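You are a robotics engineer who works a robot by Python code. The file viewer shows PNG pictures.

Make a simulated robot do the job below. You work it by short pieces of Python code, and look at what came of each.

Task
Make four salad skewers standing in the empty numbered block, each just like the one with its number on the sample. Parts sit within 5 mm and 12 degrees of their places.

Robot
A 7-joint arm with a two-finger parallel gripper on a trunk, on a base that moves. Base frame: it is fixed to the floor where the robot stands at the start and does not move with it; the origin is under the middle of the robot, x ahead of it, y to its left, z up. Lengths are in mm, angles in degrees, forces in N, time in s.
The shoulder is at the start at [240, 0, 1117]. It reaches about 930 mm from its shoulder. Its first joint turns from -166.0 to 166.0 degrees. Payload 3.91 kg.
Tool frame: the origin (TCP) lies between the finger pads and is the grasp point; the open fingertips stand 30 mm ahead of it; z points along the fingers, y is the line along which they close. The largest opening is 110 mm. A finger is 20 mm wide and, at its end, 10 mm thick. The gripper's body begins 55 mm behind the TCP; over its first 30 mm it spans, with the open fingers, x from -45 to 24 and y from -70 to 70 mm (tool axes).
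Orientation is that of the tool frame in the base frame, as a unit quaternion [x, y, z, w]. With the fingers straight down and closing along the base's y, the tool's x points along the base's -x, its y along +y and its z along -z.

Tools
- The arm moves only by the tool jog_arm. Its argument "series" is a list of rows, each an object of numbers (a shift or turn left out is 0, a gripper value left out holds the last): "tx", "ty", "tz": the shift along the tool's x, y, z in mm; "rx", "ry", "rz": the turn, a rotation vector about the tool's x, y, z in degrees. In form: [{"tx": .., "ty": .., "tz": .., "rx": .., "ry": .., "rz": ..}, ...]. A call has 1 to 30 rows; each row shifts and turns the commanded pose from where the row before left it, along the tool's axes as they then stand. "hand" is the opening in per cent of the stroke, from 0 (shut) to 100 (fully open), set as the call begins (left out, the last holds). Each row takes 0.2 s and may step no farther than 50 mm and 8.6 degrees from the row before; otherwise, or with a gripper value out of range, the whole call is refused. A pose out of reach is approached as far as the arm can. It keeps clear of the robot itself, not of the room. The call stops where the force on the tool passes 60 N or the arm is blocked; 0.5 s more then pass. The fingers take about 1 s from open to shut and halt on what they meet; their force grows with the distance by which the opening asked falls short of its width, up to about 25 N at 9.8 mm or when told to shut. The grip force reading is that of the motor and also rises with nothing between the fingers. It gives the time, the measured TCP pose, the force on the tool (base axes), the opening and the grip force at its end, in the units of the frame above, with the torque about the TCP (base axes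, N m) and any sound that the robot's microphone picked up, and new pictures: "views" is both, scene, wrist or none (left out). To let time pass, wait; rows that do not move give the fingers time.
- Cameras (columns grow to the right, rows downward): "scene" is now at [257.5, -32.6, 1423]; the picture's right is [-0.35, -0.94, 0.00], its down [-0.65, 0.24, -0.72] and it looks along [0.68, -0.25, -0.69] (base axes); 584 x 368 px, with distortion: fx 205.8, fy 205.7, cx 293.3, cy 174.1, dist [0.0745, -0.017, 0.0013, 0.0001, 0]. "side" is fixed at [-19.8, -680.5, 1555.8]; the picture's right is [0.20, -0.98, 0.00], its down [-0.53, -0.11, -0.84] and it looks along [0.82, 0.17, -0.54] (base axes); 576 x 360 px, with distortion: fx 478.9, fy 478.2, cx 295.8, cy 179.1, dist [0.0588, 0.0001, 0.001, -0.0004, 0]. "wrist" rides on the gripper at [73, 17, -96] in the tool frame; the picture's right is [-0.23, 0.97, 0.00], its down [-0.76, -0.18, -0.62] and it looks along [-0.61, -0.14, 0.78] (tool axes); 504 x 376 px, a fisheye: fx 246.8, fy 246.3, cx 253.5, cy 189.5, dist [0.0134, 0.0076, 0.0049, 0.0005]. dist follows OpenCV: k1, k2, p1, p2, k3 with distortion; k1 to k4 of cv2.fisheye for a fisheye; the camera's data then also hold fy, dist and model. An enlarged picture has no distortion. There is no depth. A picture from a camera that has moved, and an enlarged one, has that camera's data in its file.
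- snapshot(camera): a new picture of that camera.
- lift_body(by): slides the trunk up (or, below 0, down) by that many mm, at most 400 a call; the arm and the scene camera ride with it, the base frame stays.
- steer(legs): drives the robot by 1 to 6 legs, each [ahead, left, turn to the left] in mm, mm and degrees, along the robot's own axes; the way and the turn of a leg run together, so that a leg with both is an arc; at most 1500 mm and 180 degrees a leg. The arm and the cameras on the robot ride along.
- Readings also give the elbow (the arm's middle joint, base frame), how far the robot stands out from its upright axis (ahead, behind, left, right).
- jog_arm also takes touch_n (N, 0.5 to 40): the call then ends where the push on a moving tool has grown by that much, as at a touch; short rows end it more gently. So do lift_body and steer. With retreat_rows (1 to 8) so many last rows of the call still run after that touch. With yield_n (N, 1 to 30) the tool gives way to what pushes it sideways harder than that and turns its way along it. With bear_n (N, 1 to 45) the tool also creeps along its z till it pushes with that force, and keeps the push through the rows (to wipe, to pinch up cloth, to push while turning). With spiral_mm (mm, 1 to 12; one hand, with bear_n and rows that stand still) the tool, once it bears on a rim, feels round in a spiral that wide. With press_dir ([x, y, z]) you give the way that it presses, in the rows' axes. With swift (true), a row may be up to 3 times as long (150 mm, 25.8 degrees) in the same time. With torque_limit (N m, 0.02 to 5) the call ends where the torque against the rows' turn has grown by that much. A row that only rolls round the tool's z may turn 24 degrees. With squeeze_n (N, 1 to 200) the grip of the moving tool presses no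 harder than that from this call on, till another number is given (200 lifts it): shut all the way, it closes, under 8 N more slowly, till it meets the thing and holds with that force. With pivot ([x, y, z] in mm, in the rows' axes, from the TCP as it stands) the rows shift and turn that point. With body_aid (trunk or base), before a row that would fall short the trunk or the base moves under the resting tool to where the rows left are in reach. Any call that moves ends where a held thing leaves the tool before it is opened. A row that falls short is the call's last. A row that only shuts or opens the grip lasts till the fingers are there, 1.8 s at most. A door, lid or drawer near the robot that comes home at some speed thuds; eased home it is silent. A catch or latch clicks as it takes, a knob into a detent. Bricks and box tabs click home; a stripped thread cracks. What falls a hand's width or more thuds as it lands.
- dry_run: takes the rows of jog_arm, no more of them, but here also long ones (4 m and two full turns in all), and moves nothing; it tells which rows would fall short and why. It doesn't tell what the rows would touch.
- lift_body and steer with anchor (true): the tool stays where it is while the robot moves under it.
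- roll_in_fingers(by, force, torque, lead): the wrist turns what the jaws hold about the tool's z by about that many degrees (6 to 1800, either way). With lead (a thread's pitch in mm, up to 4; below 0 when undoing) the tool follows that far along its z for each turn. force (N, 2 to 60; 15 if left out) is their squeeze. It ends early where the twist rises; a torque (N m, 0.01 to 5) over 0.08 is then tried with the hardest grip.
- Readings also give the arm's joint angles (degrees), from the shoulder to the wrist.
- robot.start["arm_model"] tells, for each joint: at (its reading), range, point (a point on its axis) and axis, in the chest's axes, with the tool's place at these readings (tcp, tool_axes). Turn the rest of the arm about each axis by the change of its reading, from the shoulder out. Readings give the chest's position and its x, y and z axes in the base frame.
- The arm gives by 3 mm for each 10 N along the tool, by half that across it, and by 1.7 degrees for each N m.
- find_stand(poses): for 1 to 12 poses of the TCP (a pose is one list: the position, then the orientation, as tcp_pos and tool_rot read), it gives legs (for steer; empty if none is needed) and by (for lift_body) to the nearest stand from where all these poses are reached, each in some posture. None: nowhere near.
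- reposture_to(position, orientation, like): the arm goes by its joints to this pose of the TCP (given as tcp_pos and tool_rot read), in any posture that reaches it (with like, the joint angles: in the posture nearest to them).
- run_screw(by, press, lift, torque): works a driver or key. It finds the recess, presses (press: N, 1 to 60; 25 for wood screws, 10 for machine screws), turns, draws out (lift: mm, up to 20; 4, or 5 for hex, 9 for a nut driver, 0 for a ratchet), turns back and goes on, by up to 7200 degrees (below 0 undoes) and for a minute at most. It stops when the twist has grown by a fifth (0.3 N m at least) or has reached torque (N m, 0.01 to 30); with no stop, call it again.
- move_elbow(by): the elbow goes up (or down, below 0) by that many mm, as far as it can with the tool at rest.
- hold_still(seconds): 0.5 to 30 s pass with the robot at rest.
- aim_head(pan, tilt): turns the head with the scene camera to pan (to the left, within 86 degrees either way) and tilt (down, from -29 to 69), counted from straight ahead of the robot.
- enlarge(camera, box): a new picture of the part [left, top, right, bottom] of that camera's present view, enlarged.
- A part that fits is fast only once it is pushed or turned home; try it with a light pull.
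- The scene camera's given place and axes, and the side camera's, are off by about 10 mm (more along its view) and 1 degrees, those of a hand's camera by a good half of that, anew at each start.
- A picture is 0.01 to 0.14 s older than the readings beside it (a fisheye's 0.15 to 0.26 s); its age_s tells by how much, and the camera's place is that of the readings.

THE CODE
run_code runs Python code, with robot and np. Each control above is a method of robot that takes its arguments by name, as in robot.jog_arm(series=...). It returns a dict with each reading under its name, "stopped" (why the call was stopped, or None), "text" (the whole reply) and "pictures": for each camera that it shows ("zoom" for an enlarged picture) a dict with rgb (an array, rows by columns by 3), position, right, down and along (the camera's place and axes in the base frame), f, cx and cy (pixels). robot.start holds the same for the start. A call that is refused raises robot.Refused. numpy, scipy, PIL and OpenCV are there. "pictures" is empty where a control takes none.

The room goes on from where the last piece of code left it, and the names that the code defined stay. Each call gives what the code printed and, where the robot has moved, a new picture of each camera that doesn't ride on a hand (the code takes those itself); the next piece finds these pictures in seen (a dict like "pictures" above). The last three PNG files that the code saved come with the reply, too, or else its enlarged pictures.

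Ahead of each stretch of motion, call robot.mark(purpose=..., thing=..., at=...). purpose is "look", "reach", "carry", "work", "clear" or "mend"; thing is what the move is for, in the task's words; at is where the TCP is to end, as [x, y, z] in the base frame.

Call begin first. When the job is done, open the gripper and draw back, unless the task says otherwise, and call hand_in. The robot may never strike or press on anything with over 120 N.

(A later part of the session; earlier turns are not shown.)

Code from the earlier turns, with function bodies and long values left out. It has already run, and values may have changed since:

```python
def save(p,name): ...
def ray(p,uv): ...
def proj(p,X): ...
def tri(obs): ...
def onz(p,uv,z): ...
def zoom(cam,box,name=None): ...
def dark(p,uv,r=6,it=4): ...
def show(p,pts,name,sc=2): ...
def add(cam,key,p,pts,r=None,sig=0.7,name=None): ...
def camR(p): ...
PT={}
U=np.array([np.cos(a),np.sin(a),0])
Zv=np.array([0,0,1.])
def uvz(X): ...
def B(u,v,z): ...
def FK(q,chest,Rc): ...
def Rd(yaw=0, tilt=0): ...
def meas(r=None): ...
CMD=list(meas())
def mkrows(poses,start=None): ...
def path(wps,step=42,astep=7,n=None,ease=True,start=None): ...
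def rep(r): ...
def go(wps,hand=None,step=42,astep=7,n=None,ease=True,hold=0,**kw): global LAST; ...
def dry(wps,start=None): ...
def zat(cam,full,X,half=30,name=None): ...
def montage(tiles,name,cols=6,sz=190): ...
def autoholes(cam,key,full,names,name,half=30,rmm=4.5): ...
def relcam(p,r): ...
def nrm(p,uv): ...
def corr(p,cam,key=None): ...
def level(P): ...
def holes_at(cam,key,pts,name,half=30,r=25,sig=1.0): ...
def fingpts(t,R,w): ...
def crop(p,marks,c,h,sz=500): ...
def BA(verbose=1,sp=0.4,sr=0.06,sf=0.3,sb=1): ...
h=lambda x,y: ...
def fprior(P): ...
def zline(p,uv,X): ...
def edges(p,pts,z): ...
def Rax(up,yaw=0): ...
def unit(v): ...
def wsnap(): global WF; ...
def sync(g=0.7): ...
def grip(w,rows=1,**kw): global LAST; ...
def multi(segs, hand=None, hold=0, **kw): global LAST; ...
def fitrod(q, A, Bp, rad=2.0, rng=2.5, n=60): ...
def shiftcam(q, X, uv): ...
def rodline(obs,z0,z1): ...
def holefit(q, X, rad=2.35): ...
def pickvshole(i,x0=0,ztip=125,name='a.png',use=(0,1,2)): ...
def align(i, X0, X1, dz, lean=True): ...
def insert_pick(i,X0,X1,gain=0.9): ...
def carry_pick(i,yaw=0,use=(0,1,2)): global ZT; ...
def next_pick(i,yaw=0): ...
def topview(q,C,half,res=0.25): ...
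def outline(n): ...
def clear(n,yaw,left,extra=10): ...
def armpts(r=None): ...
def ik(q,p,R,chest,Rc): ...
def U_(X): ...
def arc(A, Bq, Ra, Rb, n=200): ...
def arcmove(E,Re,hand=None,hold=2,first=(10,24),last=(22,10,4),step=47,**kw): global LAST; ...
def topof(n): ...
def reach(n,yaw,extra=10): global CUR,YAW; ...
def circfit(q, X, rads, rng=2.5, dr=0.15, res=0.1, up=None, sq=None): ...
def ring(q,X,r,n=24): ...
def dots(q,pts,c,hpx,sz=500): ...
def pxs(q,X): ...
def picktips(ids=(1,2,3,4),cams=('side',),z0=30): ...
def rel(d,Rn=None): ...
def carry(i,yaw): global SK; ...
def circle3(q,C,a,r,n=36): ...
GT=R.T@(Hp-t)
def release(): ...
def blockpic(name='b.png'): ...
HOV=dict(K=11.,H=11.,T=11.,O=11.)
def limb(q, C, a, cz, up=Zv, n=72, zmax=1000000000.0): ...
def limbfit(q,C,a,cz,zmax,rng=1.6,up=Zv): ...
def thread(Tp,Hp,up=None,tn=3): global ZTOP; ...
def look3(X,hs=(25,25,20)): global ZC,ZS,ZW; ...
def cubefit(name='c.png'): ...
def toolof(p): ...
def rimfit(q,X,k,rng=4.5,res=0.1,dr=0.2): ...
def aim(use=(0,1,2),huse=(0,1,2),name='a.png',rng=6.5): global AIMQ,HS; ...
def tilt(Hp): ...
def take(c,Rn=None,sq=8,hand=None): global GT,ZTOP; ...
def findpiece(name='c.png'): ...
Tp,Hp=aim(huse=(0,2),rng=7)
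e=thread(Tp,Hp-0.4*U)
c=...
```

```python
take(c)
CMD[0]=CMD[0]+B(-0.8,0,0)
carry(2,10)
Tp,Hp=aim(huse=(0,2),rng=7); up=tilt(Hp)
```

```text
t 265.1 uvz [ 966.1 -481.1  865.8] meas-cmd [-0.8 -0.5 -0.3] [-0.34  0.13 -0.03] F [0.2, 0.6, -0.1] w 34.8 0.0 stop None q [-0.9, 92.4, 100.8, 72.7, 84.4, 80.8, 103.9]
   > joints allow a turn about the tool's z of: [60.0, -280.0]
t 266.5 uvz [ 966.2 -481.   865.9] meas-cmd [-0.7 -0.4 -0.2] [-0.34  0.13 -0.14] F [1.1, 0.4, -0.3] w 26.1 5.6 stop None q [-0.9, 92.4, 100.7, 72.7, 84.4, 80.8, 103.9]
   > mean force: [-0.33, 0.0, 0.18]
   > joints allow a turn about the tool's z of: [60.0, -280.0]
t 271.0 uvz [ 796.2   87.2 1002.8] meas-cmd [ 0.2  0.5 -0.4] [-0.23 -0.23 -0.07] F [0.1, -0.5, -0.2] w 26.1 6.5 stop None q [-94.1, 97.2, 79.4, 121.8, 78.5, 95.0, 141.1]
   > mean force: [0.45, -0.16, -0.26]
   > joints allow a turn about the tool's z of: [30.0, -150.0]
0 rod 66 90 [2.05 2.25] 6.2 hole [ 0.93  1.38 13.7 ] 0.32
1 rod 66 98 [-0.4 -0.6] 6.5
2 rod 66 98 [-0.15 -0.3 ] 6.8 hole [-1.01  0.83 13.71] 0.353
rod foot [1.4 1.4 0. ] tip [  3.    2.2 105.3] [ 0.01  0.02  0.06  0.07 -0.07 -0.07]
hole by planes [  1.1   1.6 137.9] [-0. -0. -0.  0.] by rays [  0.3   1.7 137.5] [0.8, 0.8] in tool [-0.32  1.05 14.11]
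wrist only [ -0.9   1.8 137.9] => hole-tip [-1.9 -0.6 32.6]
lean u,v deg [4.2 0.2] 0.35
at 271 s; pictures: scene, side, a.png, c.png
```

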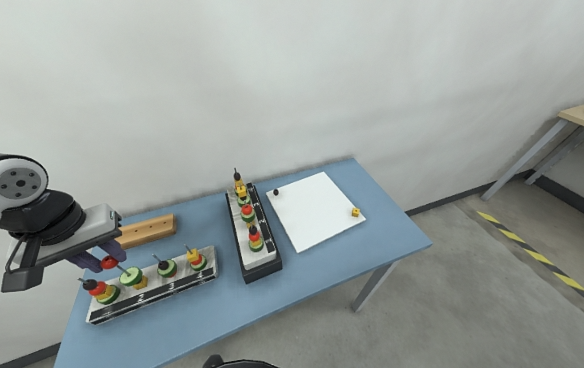

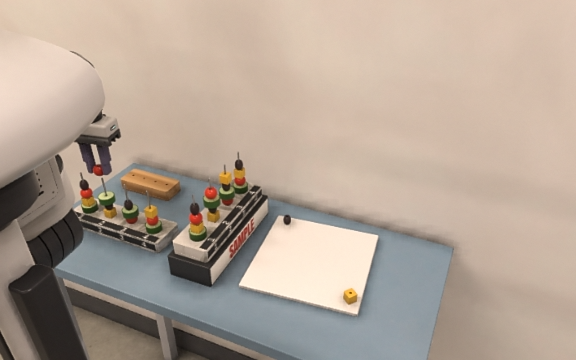

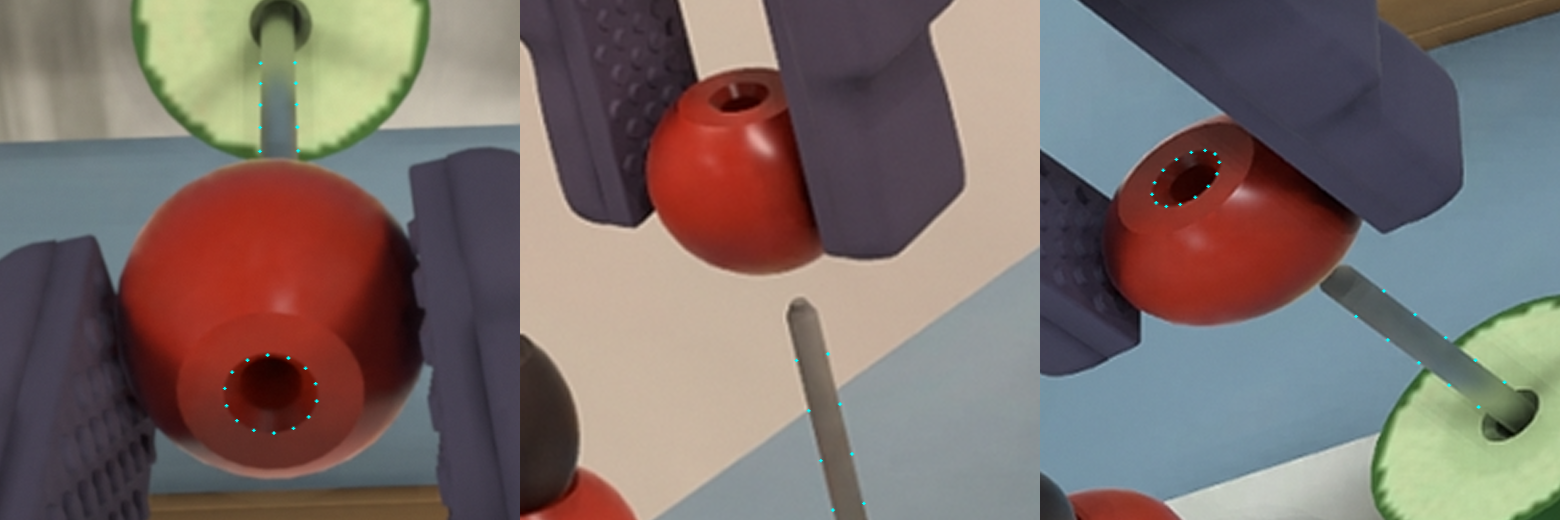

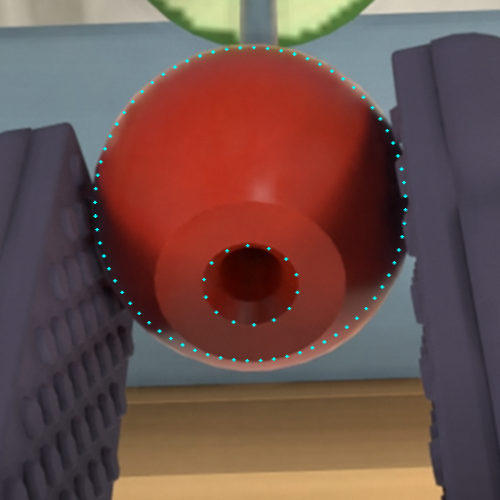

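```python
e=thread(Tp,Hp-0.7*U)
if e<4:
    release(); blockpic()
    reach('H2',-39,extra=15); c,yw=findpiece('c.png')
```

```text
t 274.0 uvz [793.8  84.8 949.8] meas-cmd [-1.8 -0.3  0.6] [-0.23 -0.23 -0.07] F [0.5, -0.5, 0.5] w 26.1 7.0 stop None q [-94.3, 93.7, 85.9, 123.8, 84.9, 91.3, 140.3]
   > joints allow a turn about the tool's z of: [30.0, -300.0]
piece over its place by 2.5 end off by 1.0
t 274.8 uvz [793.7  84.7 949.7] meas-cmd [-1.9 -0.4  0.5] [-0.23 -0.23 -0.07] F [0.8, -0.7, 0.4] w 35.0 0.1 stop None q [-94.3, 93.7, 86.0, 123.9, 85.0, 91.3, 140.3]
   > mean force: [-0.19, 0.24, -0.53]
   > joints allow a turn about the tool's z of: [30.0, -300.0]
t 279.3 uvz [ 779.3 -511.5  892.7] meas-cmd [-2.2  0.2 -0.3] [ 0.15  0.06 -0.2 ] F [0.3, 1.0, 0.5] w 35.0 0.0 stop None q [-1.0, 98.0, 99.2, 103.5, 84.3, 79.2, 117.6]
   > mean force: [-0.12, 0.15, -0.51]
   > joints allow a turn about the tool's z of: [50.0, -300.0]
arm [array([ 815., -158., 1163.]), array([ 827., -276., 1145.]), array([ 780., -512., 1099.])]
square [0. 0. 0.] 9.9 -39.2
H2 at [ 782.  -511.   850.5] vs map [1.5 0.  0. ] vs hand [  2.2  -0.  -43.2] 2.75 0.22
at 279 s; pictures: scene, side, b.png, c.png
```

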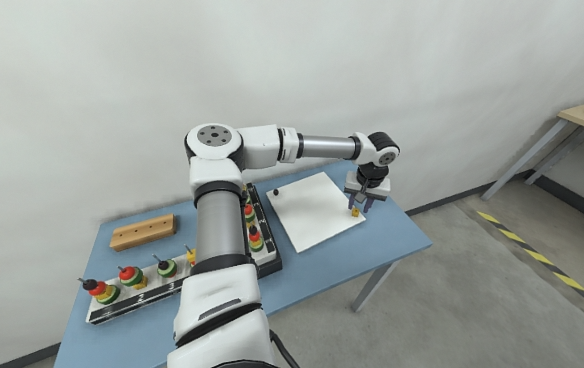

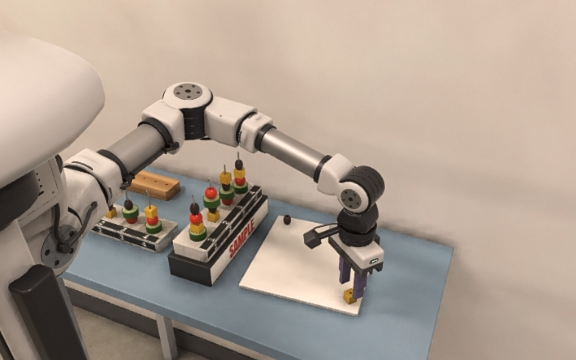

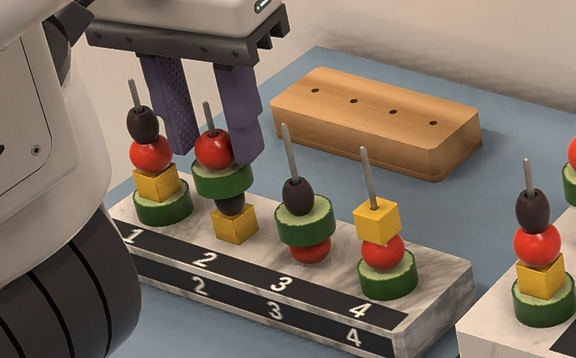

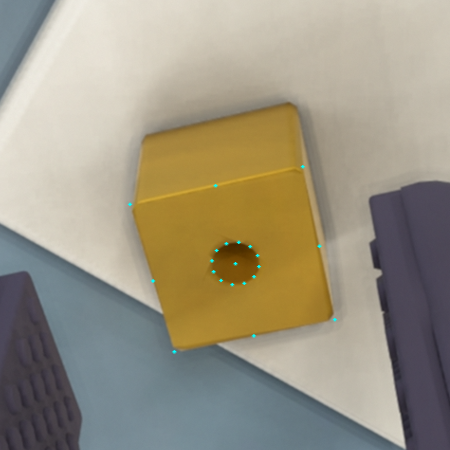

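```python
HOV['H']=16.
take(c,Rd(yw),hand=29)
carry(3,-1.2)
Tp,Hp=aim(huse=(0,2),rng=7); Hc=cubefit()
```

```text
t 280.8 uvz [ 783.7 -510.8  863.9] meas-cmd [-0.   1.   0.1] [ 0.1  -0.05  0.11] F [0.7, 0.4, -0.1] w 29.0 0.0 stop None q [-0.6, 95.8, 101.8, 102.7, 86.8, 77.2, 118.3]
   > joints allow a turn about the tool's z of: [50.0, -300.0]
t 282.2 uvz [ 783.9 -510.3  863.9] meas-cmd [0.2 1.4 0.1] [ 0.1  -0.05  0.11] F [0.0, -0.1, 0.0] w 19.4 6.2 stop None q [-0.7, 95.8, 101.8, 102.7, 86.9, 77.1, 118.3]
   > mean force: [0.06, -0.13, 0.07]
   > joints allow a turn about the tool's z of: [50.0, -300.0]
t 286.5 uvz [ 794.9   24.  1007.7] meas-cmd [ 0.4 -0.6  0.5] [-0.13 -0.1  -0.01] F [0.0, 1.2, 0.1] w 19.4 6.8 stop None q [-88.9, 97.6, 77.6, 127.2, 76.5, 95.1, 141.5]
   > mean force: [0.19, -0.07, -0.18]
   > joints allow a turn about the tool's z of: [30.0, -120.0]
0 rod 68 87 [0.6  0.55] 5.8 hole [ 1.22  1.27 14.7 ] 0.262
1 rod 68 98 [-0.45 -0.45] 4.6
2 rod 68 98 [-0.3 -0.3] 6.1 hole [-0.09  1.   14.7 ] 0.283
rod foot [1.2 0.5 0. ] tip [  0.9   0.3 105.2] [ 0.    0.01  0.02  0.02 -0.03 -0.02]
hole by planes [  0.4   0.4 141.7] [ 0.  0.  0. -0.] by rays [  0.1   0.5 141.4] [0.6, 0.6] in tool [ 0.38  1.12 15.  ]
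wrist only [ -0.8   0.7 141.7] => hole-tip [-0.5  0.1 36.5]
cube: planes [  1.2   0.5 140.8] [ 0.02  0.02  0.06  0.06 -0.07 -0.07] rays [  0.9   0.6 140.8] [0.7, 0.3, 0.4] in tool [-0.42  1.19 15.6 ]
at 287 s; pictures: scene, side, a.png, c.png
```

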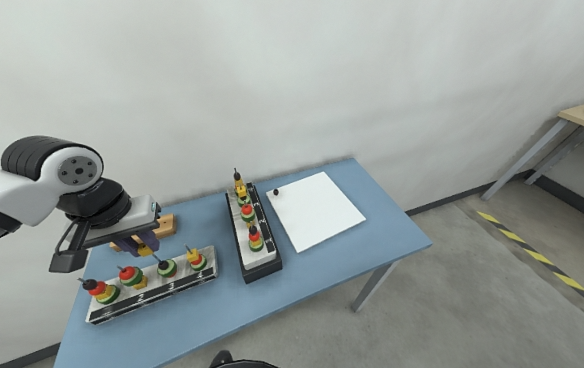

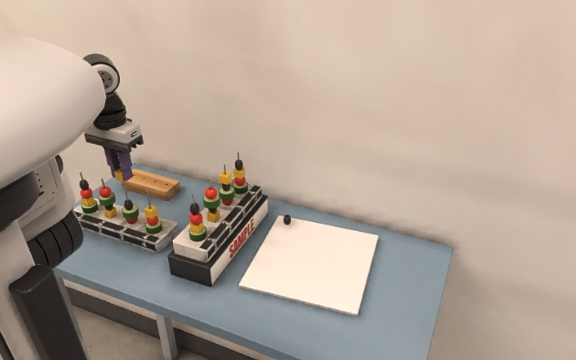

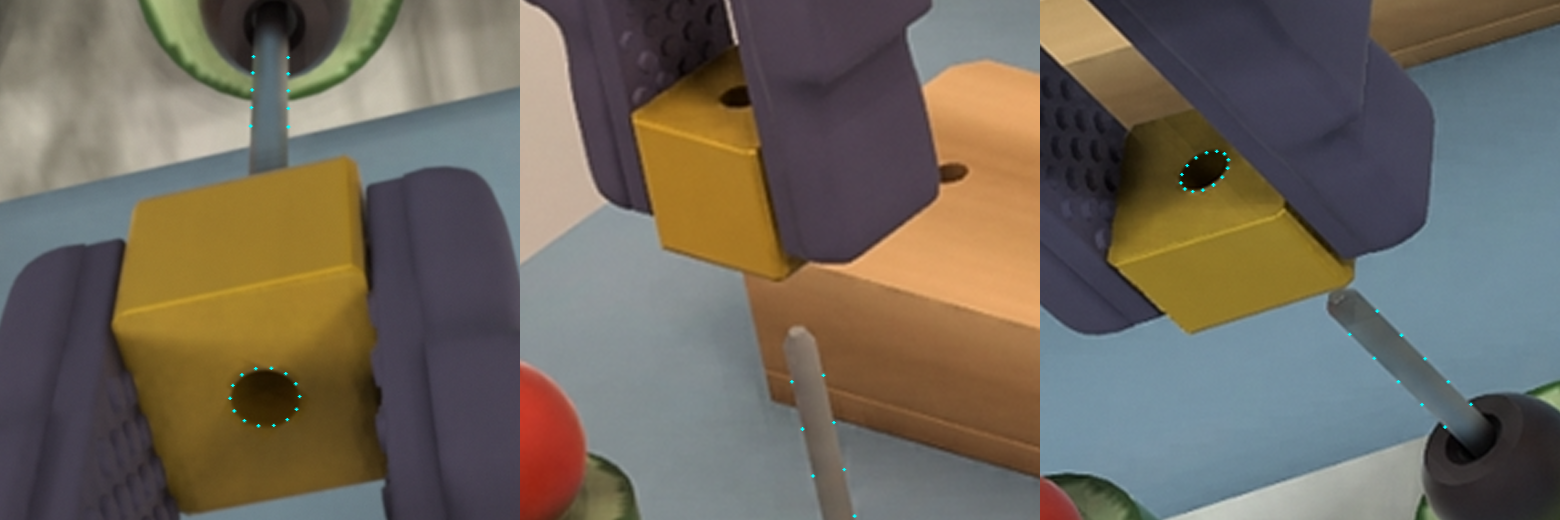

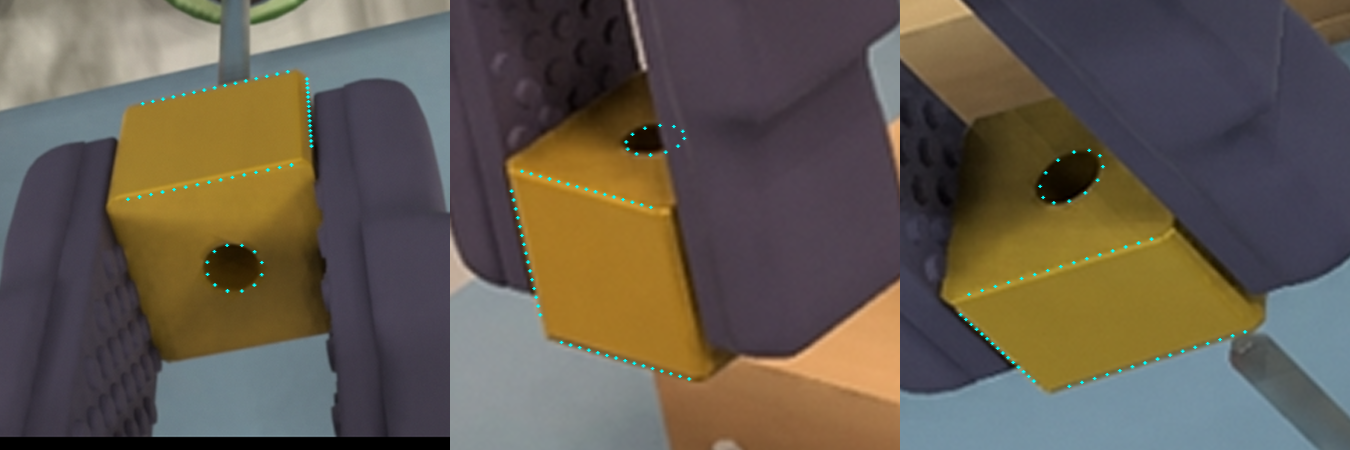

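```python
e=thread(Tp,(Hp+Hc)/2-0.5*U)
if e<4:
    release(); blockpic()
    BIAS=B(1.8,0,0)
    reach('O1',0,extra=9.5); c,yw=findpiece('c.png')
```

```text
t 289.7 uvz [794.   24.  950.2] meas-cmd [-0.1 -0.2  0.6] [-0.13 -0.1  -0.13] F [-0.3, -0.2, -0.2] w 19.4 6.4 stop None q [-89.2, 93.8, 85.4, 129.2, 84.2, 91.2, 140.9]
   > joints allow a turn about the tool's z of: [30.0, -270.0]
piece over its place by 1.6 end off by 0.1
t 290.4 uvz [794.   24.  950.2] meas-cmd [-0.1 -0.2  0.6] [-0.13 -0.1  -0.13] F [0.4, -0.2, -0.8] w 28.6 0.0 stop None q [-89.2, 93.8, 85.4, 129.2, 84.2, 91.2, 140.9]
   > mean force: [0.16, 0.04, -0.14]
   > joints allow a turn about the tool's z of: [30.0, -270.0]
t 294.1 uvz [ 956.8 -298.9  892.7] meas-cmd [-1.2  0.2 -0.3] [-0.35 -0.08 -0.08] F [0.3, 0.2, 0.1] w 28.6 0.0 stop None q [-28.9, 96.8, 98.9, 97.2, 84.6, 80.6, 112.6]
   > mean force: [-0.34, 0.09, 0.22]
   > joints allow a turn about the tool's z of: [60.0, -290.0]
arm [array([ 787.,   14., 1154.]), array([ 864.,  -78., 1138.]), array([ 957., -300., 1098.])]
O1 at [ 955.7 -297.2  854.5] vs map [-0.6  1.9  0. ] vs hand [ -1.4   1.7 -37.5] 3.75 0.35
at 294 s; pictures: scene, side, b.png, c.png
```

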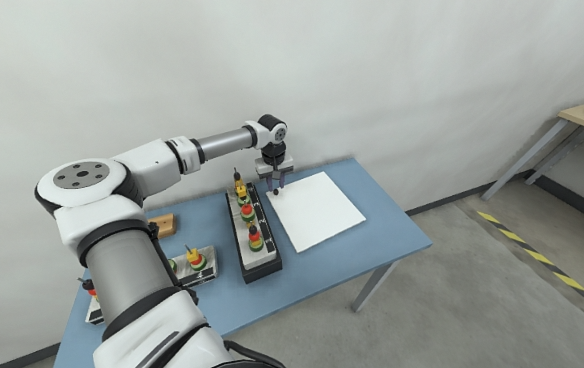

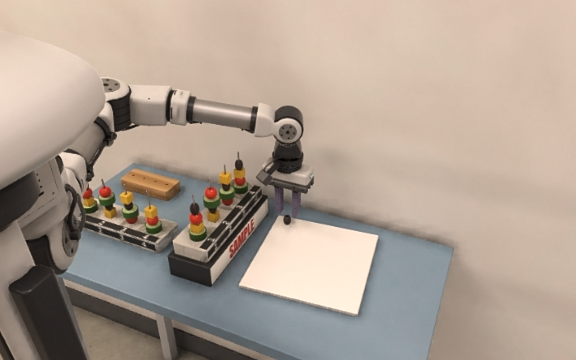

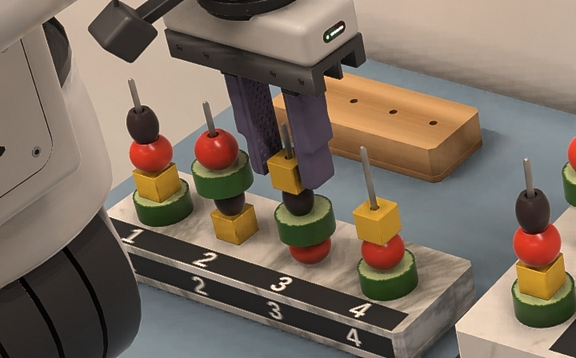

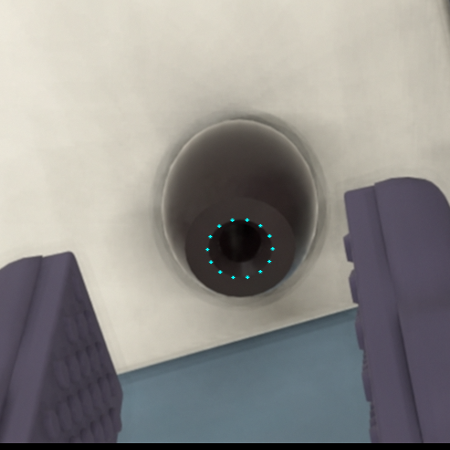

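```python
take(c)
GT[2]=13.
carry(4,5)
Tp,Hp=aim(huse=(0,2),rng=7)
```

```text
t 295.4 uvz [ 956.9 -297.5  865.7] meas-cmd [ 0.2 -0.2 -0.8] [-0.35 -0.08 -0.08] F [0.0, -0.1, -0.1] w 28.6 0.0 stop None q [-28.8, 94.9, 101.0, 97.2, 86.7, 78.7, 112.4]
   > joints allow a turn about the tool's z of: [60.0, -290.0]
t 296.7 uvz [ 956.9 -297.6  865.7] meas-cmd [ 0.2 -0.3 -0.8] [-0.35 -0.08 -0.08] F [0.2, -0.2, 0.2] w 18.8 7.5 stop None q [-28.8, 94.9, 101.0, 97.2, 86.7, 78.6, 112.4]
   > mean force: [-0.02, -0.21, -0.07]
   > joints allow a turn about the tool's z of: [60.0, -290.0]
t 300.1 uvz [ 793.   -37.7 1003.5] meas-cmd [-0.2 -0.4  0.3] [ 0.22 -0.13  0.21] F [0.3, -0.4, -0.1] w 18.7 7.3 stop None q [-82.5, 99.9, 78.3, 131.5, 74.8, 91.9, 125.2]
   > mean force: [0.31, -0.22, 0.54]
   > joints allow a turn about the tool's z of: [50.0, -100.0]
0 rod 64 92 [0.6 0.8] 5.4 hole [-1.83  0.55 13.  ] 0.409
1 rod 64 98 [0.5  0.75] 4.4
2 rod 64 98 [0.7  0.95] 6.3 hole [-1.82  0.45 13.  ] 0.42
rod foot [0.  0.2 0. ] tip [ -0.2   1.  105.2] [-0.02 -0.02 -0.05 -0.04  0.07  0.05]
hole by planes [  1.8   0.2 139.2] [ 0.  0. -0. -0.] by rays [  1.7   0.2 139. ] [0.0, 0.0] in tool [-1.94  0.47 13.2 ]
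wrist only [  1.6   0.3 139.2] => hole-tip [ 2.  -0.7 34. ]
at 300 s; pictures: scene, side, a.png
```

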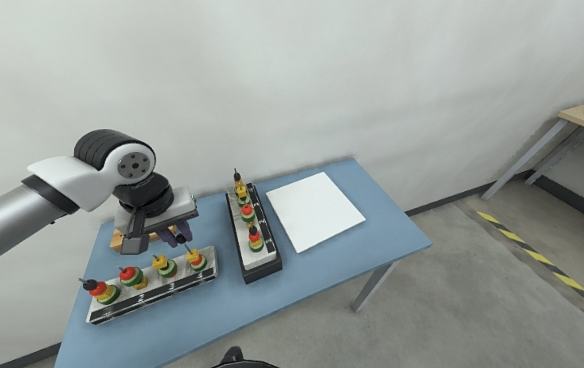

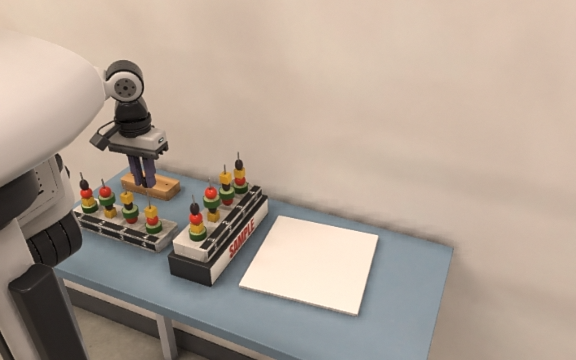

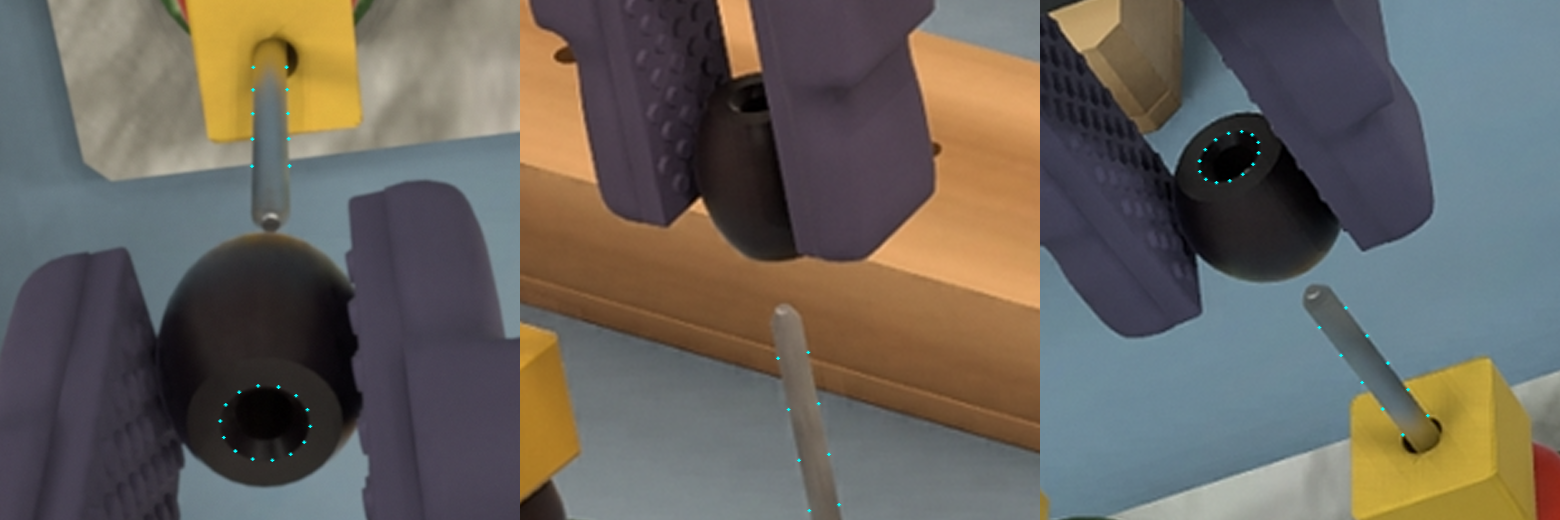

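```python
e=thread(Tp,Hp-0.5*U)
if e<4:
    release()
    robot.mark(purpose='clear',thing='finished skewers',at=B(765,-37,1090).round().tolist())
    multi([([rel(60*Zv)],dict(n=3,ease=False)),([(B(765,-37,1090),CMD[1])],dict(n=4))],hand=45,hold=2)
    save(wsnap(),'w.png')
    SE=zoom('side',[70,165,180,255]); CE=zoom('scene',[72,232,228,330]); show(SE,{},'a.png'); show(CE,{},'b.png')
```

```text
t 303.3 uvz [791.6 -37.3 948.3] meas-cmd [-0.3  0.3  0.6] [ 0.22 -0.13  0.21] F [0.3, 0.2, -0.6] w 18.7 6.9 stop None q [-82.5, 96.3, 86.5, 133.5, 83.0, 88.0, 124.4]
   > joints allow a turn about the tool's z of: [40.0, -220.0]
piece over its place by 1.8 end off by 0.3
t 304.1 uvz [791.5 -37.3 948.3] meas-cmd [-0.4  0.3  0.6] [ 0.11 -0.12 -0.26] F [0.2, 0.7, 0.6] w 28.7 0.1 stop None q [-82.5, 96.4, 86.5, 133.5, 83.0, 88.0, 123.8]
   > mean force: [-0.08, -0.29, -0.09]
   > joints allow a turn about the tool's z of: [40.0, -220.0]
t 306.0 uvz [ 763.3  -36.9 1088.6] meas-cmd [-1.7  0.1 -1.4] [-0.01 -0.11  0.44] F [-0.4, 0.7, -0.1] w 44.6 0.1 stop None q [-86.1, 104.4, 64.6, 130.5, 62.3, 98.7, 125.6]
   > mean force: [-0.31, -0.47, 0.65]
   > joints allow a turn about the tool's z of: [50.0, -30.0]
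at 306 s; pictures: scene, side, w.png, a.png, b.png
```

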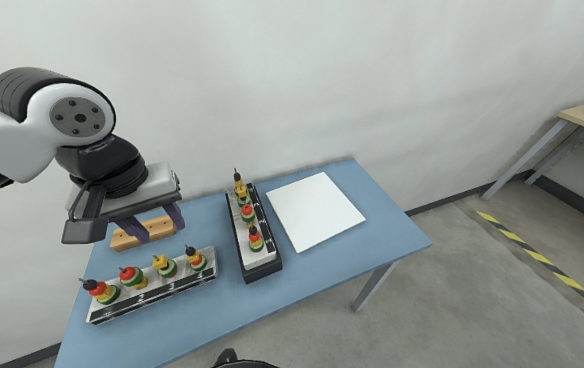

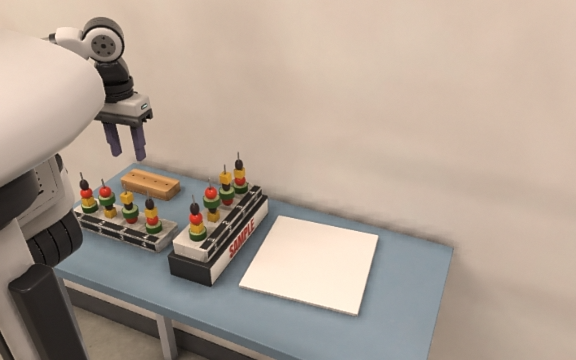

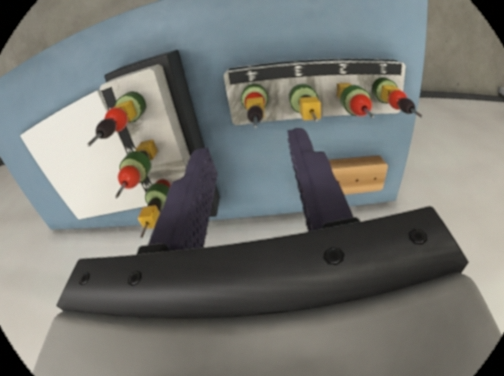

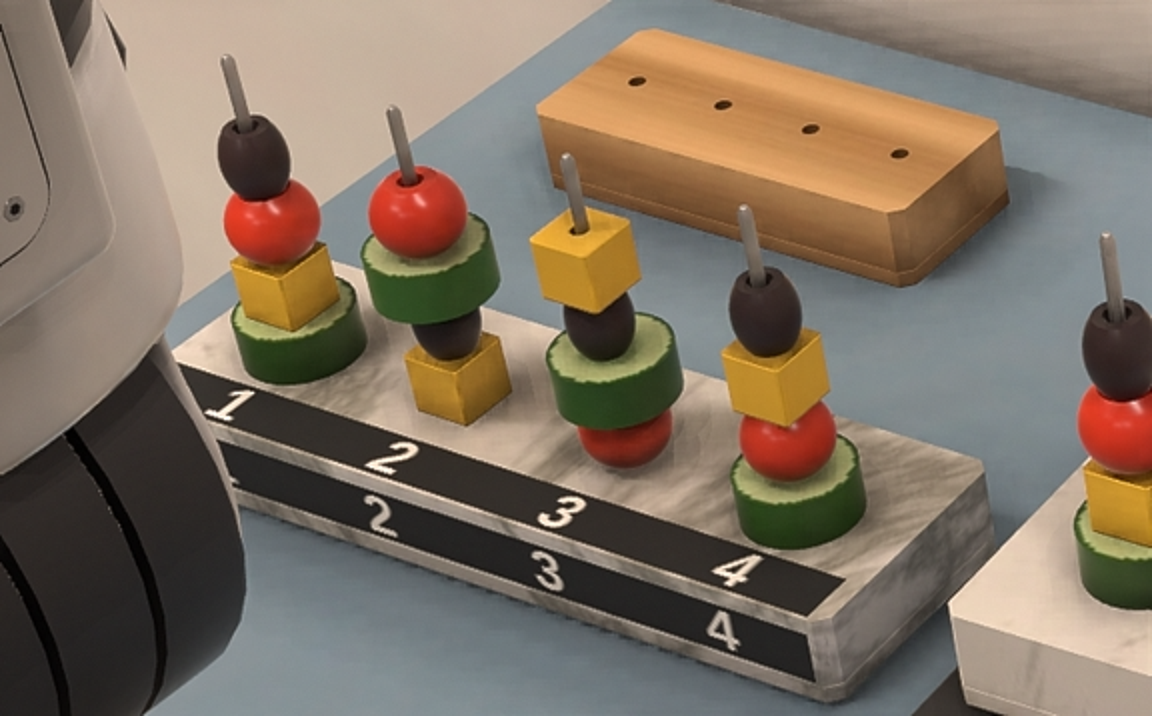

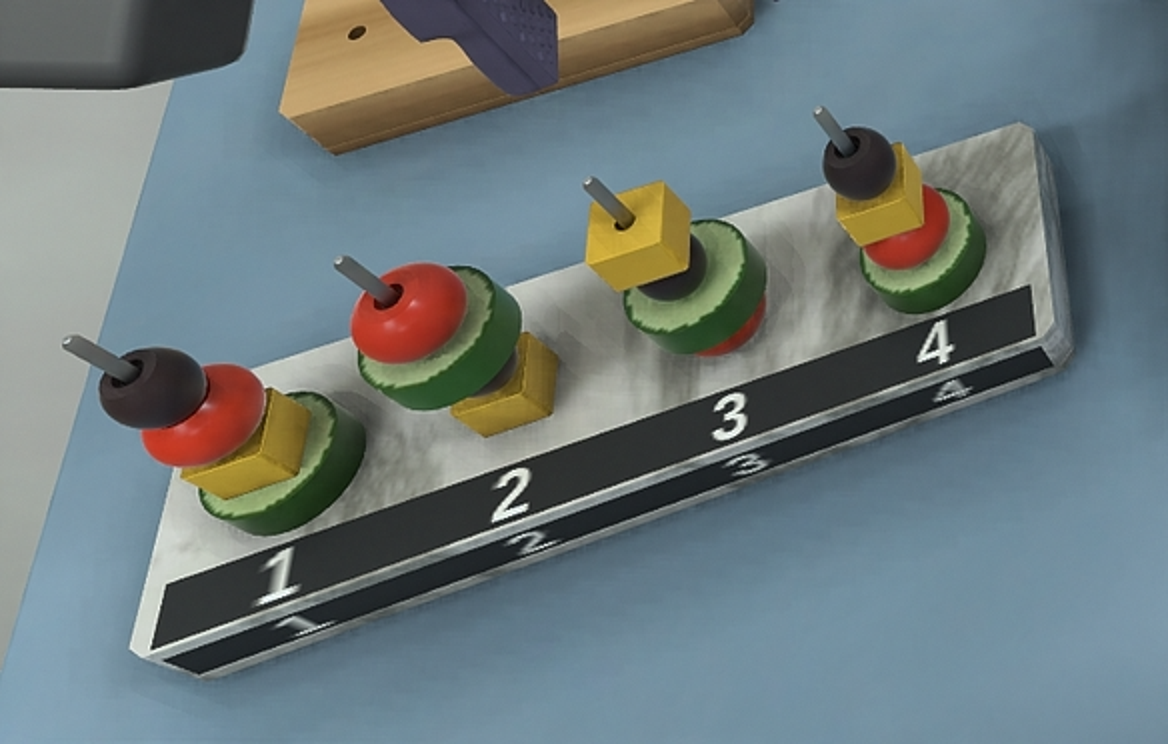

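```python
se=corr(SE,'side'); ce=corr(CE,'scene'); WE=zoom('wrist',[228,55,428,135]); we=corr(WE,'wrist')
tp={1:((225,58),(68,342)),2:((392,108),(340,261)),3:((567,156),(588,182)),4:((744,208),(818,111))}
tops={1:((245,125),(125,371)),2:((411,179),(389,296)),3:((579,229),(624,222)),4:((758,279),(846,146))}
ims=[]
for i in tp:
    Hh=PT[f'B{i}']; qw=corr(zat('wrist',WF,Hh+85*Zv,25),'wrist')
    A,Bp,sc,c_=fitrod(qw,Hh+88*Zv,Hh+100*Zv,rng=4)
    rods=[(qw,A,Bp)]+[(q,*fitrod(q,Hh+88*Zv,Hh+100*Zv,rng=4)[:2]) for q in(se,ce)]
    X0,X1,res=rodline(rods,Hh[2]+88,Hh[2]+100); M=(X0+X1)/2
    print(i,'pick at 94 mm',uvz(M-Hh)[:2],'tip z',round(zline(se,h(*tp[i][0]),M)[2]-Hh[2],1),'stack top z',round(zline(se,h(*tops[i][0]),M)[2]-Hh[2],1),'top hole',uvz(onz(se,h(*tops[i][0]),Hh[2]+82)-Hh)[:2])
zb=851.2
print('cube1',edges(se,[h(237,309),h(293,330),h(339,296)],zb+16))
print('cube2',edges(se,[h(415,406),h(467,425),h(511,390)],zb))
print('cube3',edges(se,[h(530,236),h(588,255),h(630,219),h(572,204)],zb+82)[:2],edges(ce,[h(587,264),h(661,243),h(663,181)],zb+82))
print('cube4',edges(se,[h(723,355),h(782,373),h(822,335)],zb+58))
print('block corner moved',uvz(onz(se,h(845,580),851.2)-B(771.2,-67.4,851.2)),'sample tip 1',uvz(onz(se,h(1106,236),PT['St1'][2])-PT['St1']))
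show(WE,{},'a.png')
```

```text
1 pick at 94 mm [-1.7 -2.6] tip z 107.3 stack top z 84.0 top hole [ 0.5 -0. ]
2 pick at 94 mm [-2.4 -2.3] tip z 106.9 stack top z 82.4 top hole [-1.6 -2.2]
3 pick at 94 mm [0.7 0.1] tip z 105.0 stack top z 80.4 top hole [-1.7 -1. ]
4 pick at 94 mm [-0.3  0.2] tip z 105.6 stack top z 81.7 top hole [-0.5 -0.2]
cube1 [(23.3, -4.4), (19.3, -1.2)]
cube2 [(20.5, -3.9), (19.0, -1.5)]
cube3 [(21.0, -3.3), (19.1, 2.1)] [(19.5, -3.8), (20.0, -0.3)]
cube4 [(20.3, -1.4), (19.1, 1.8)]
block corner moved [ 0.3 -0.   0. ] sample tip 1 [ 0.1 -0.2 -0. ]
at 306 s; pictures: a.png
```

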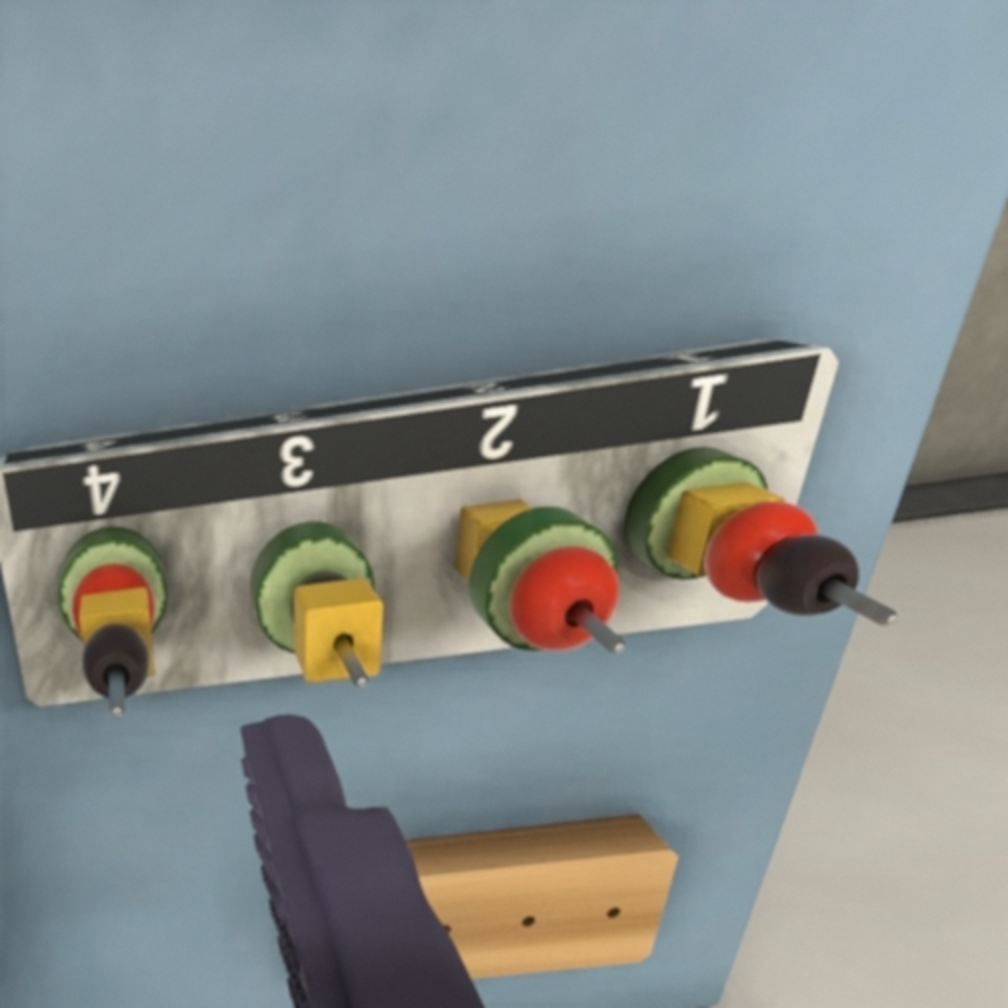

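Request:
hand_in()

```text
Handed in.
```

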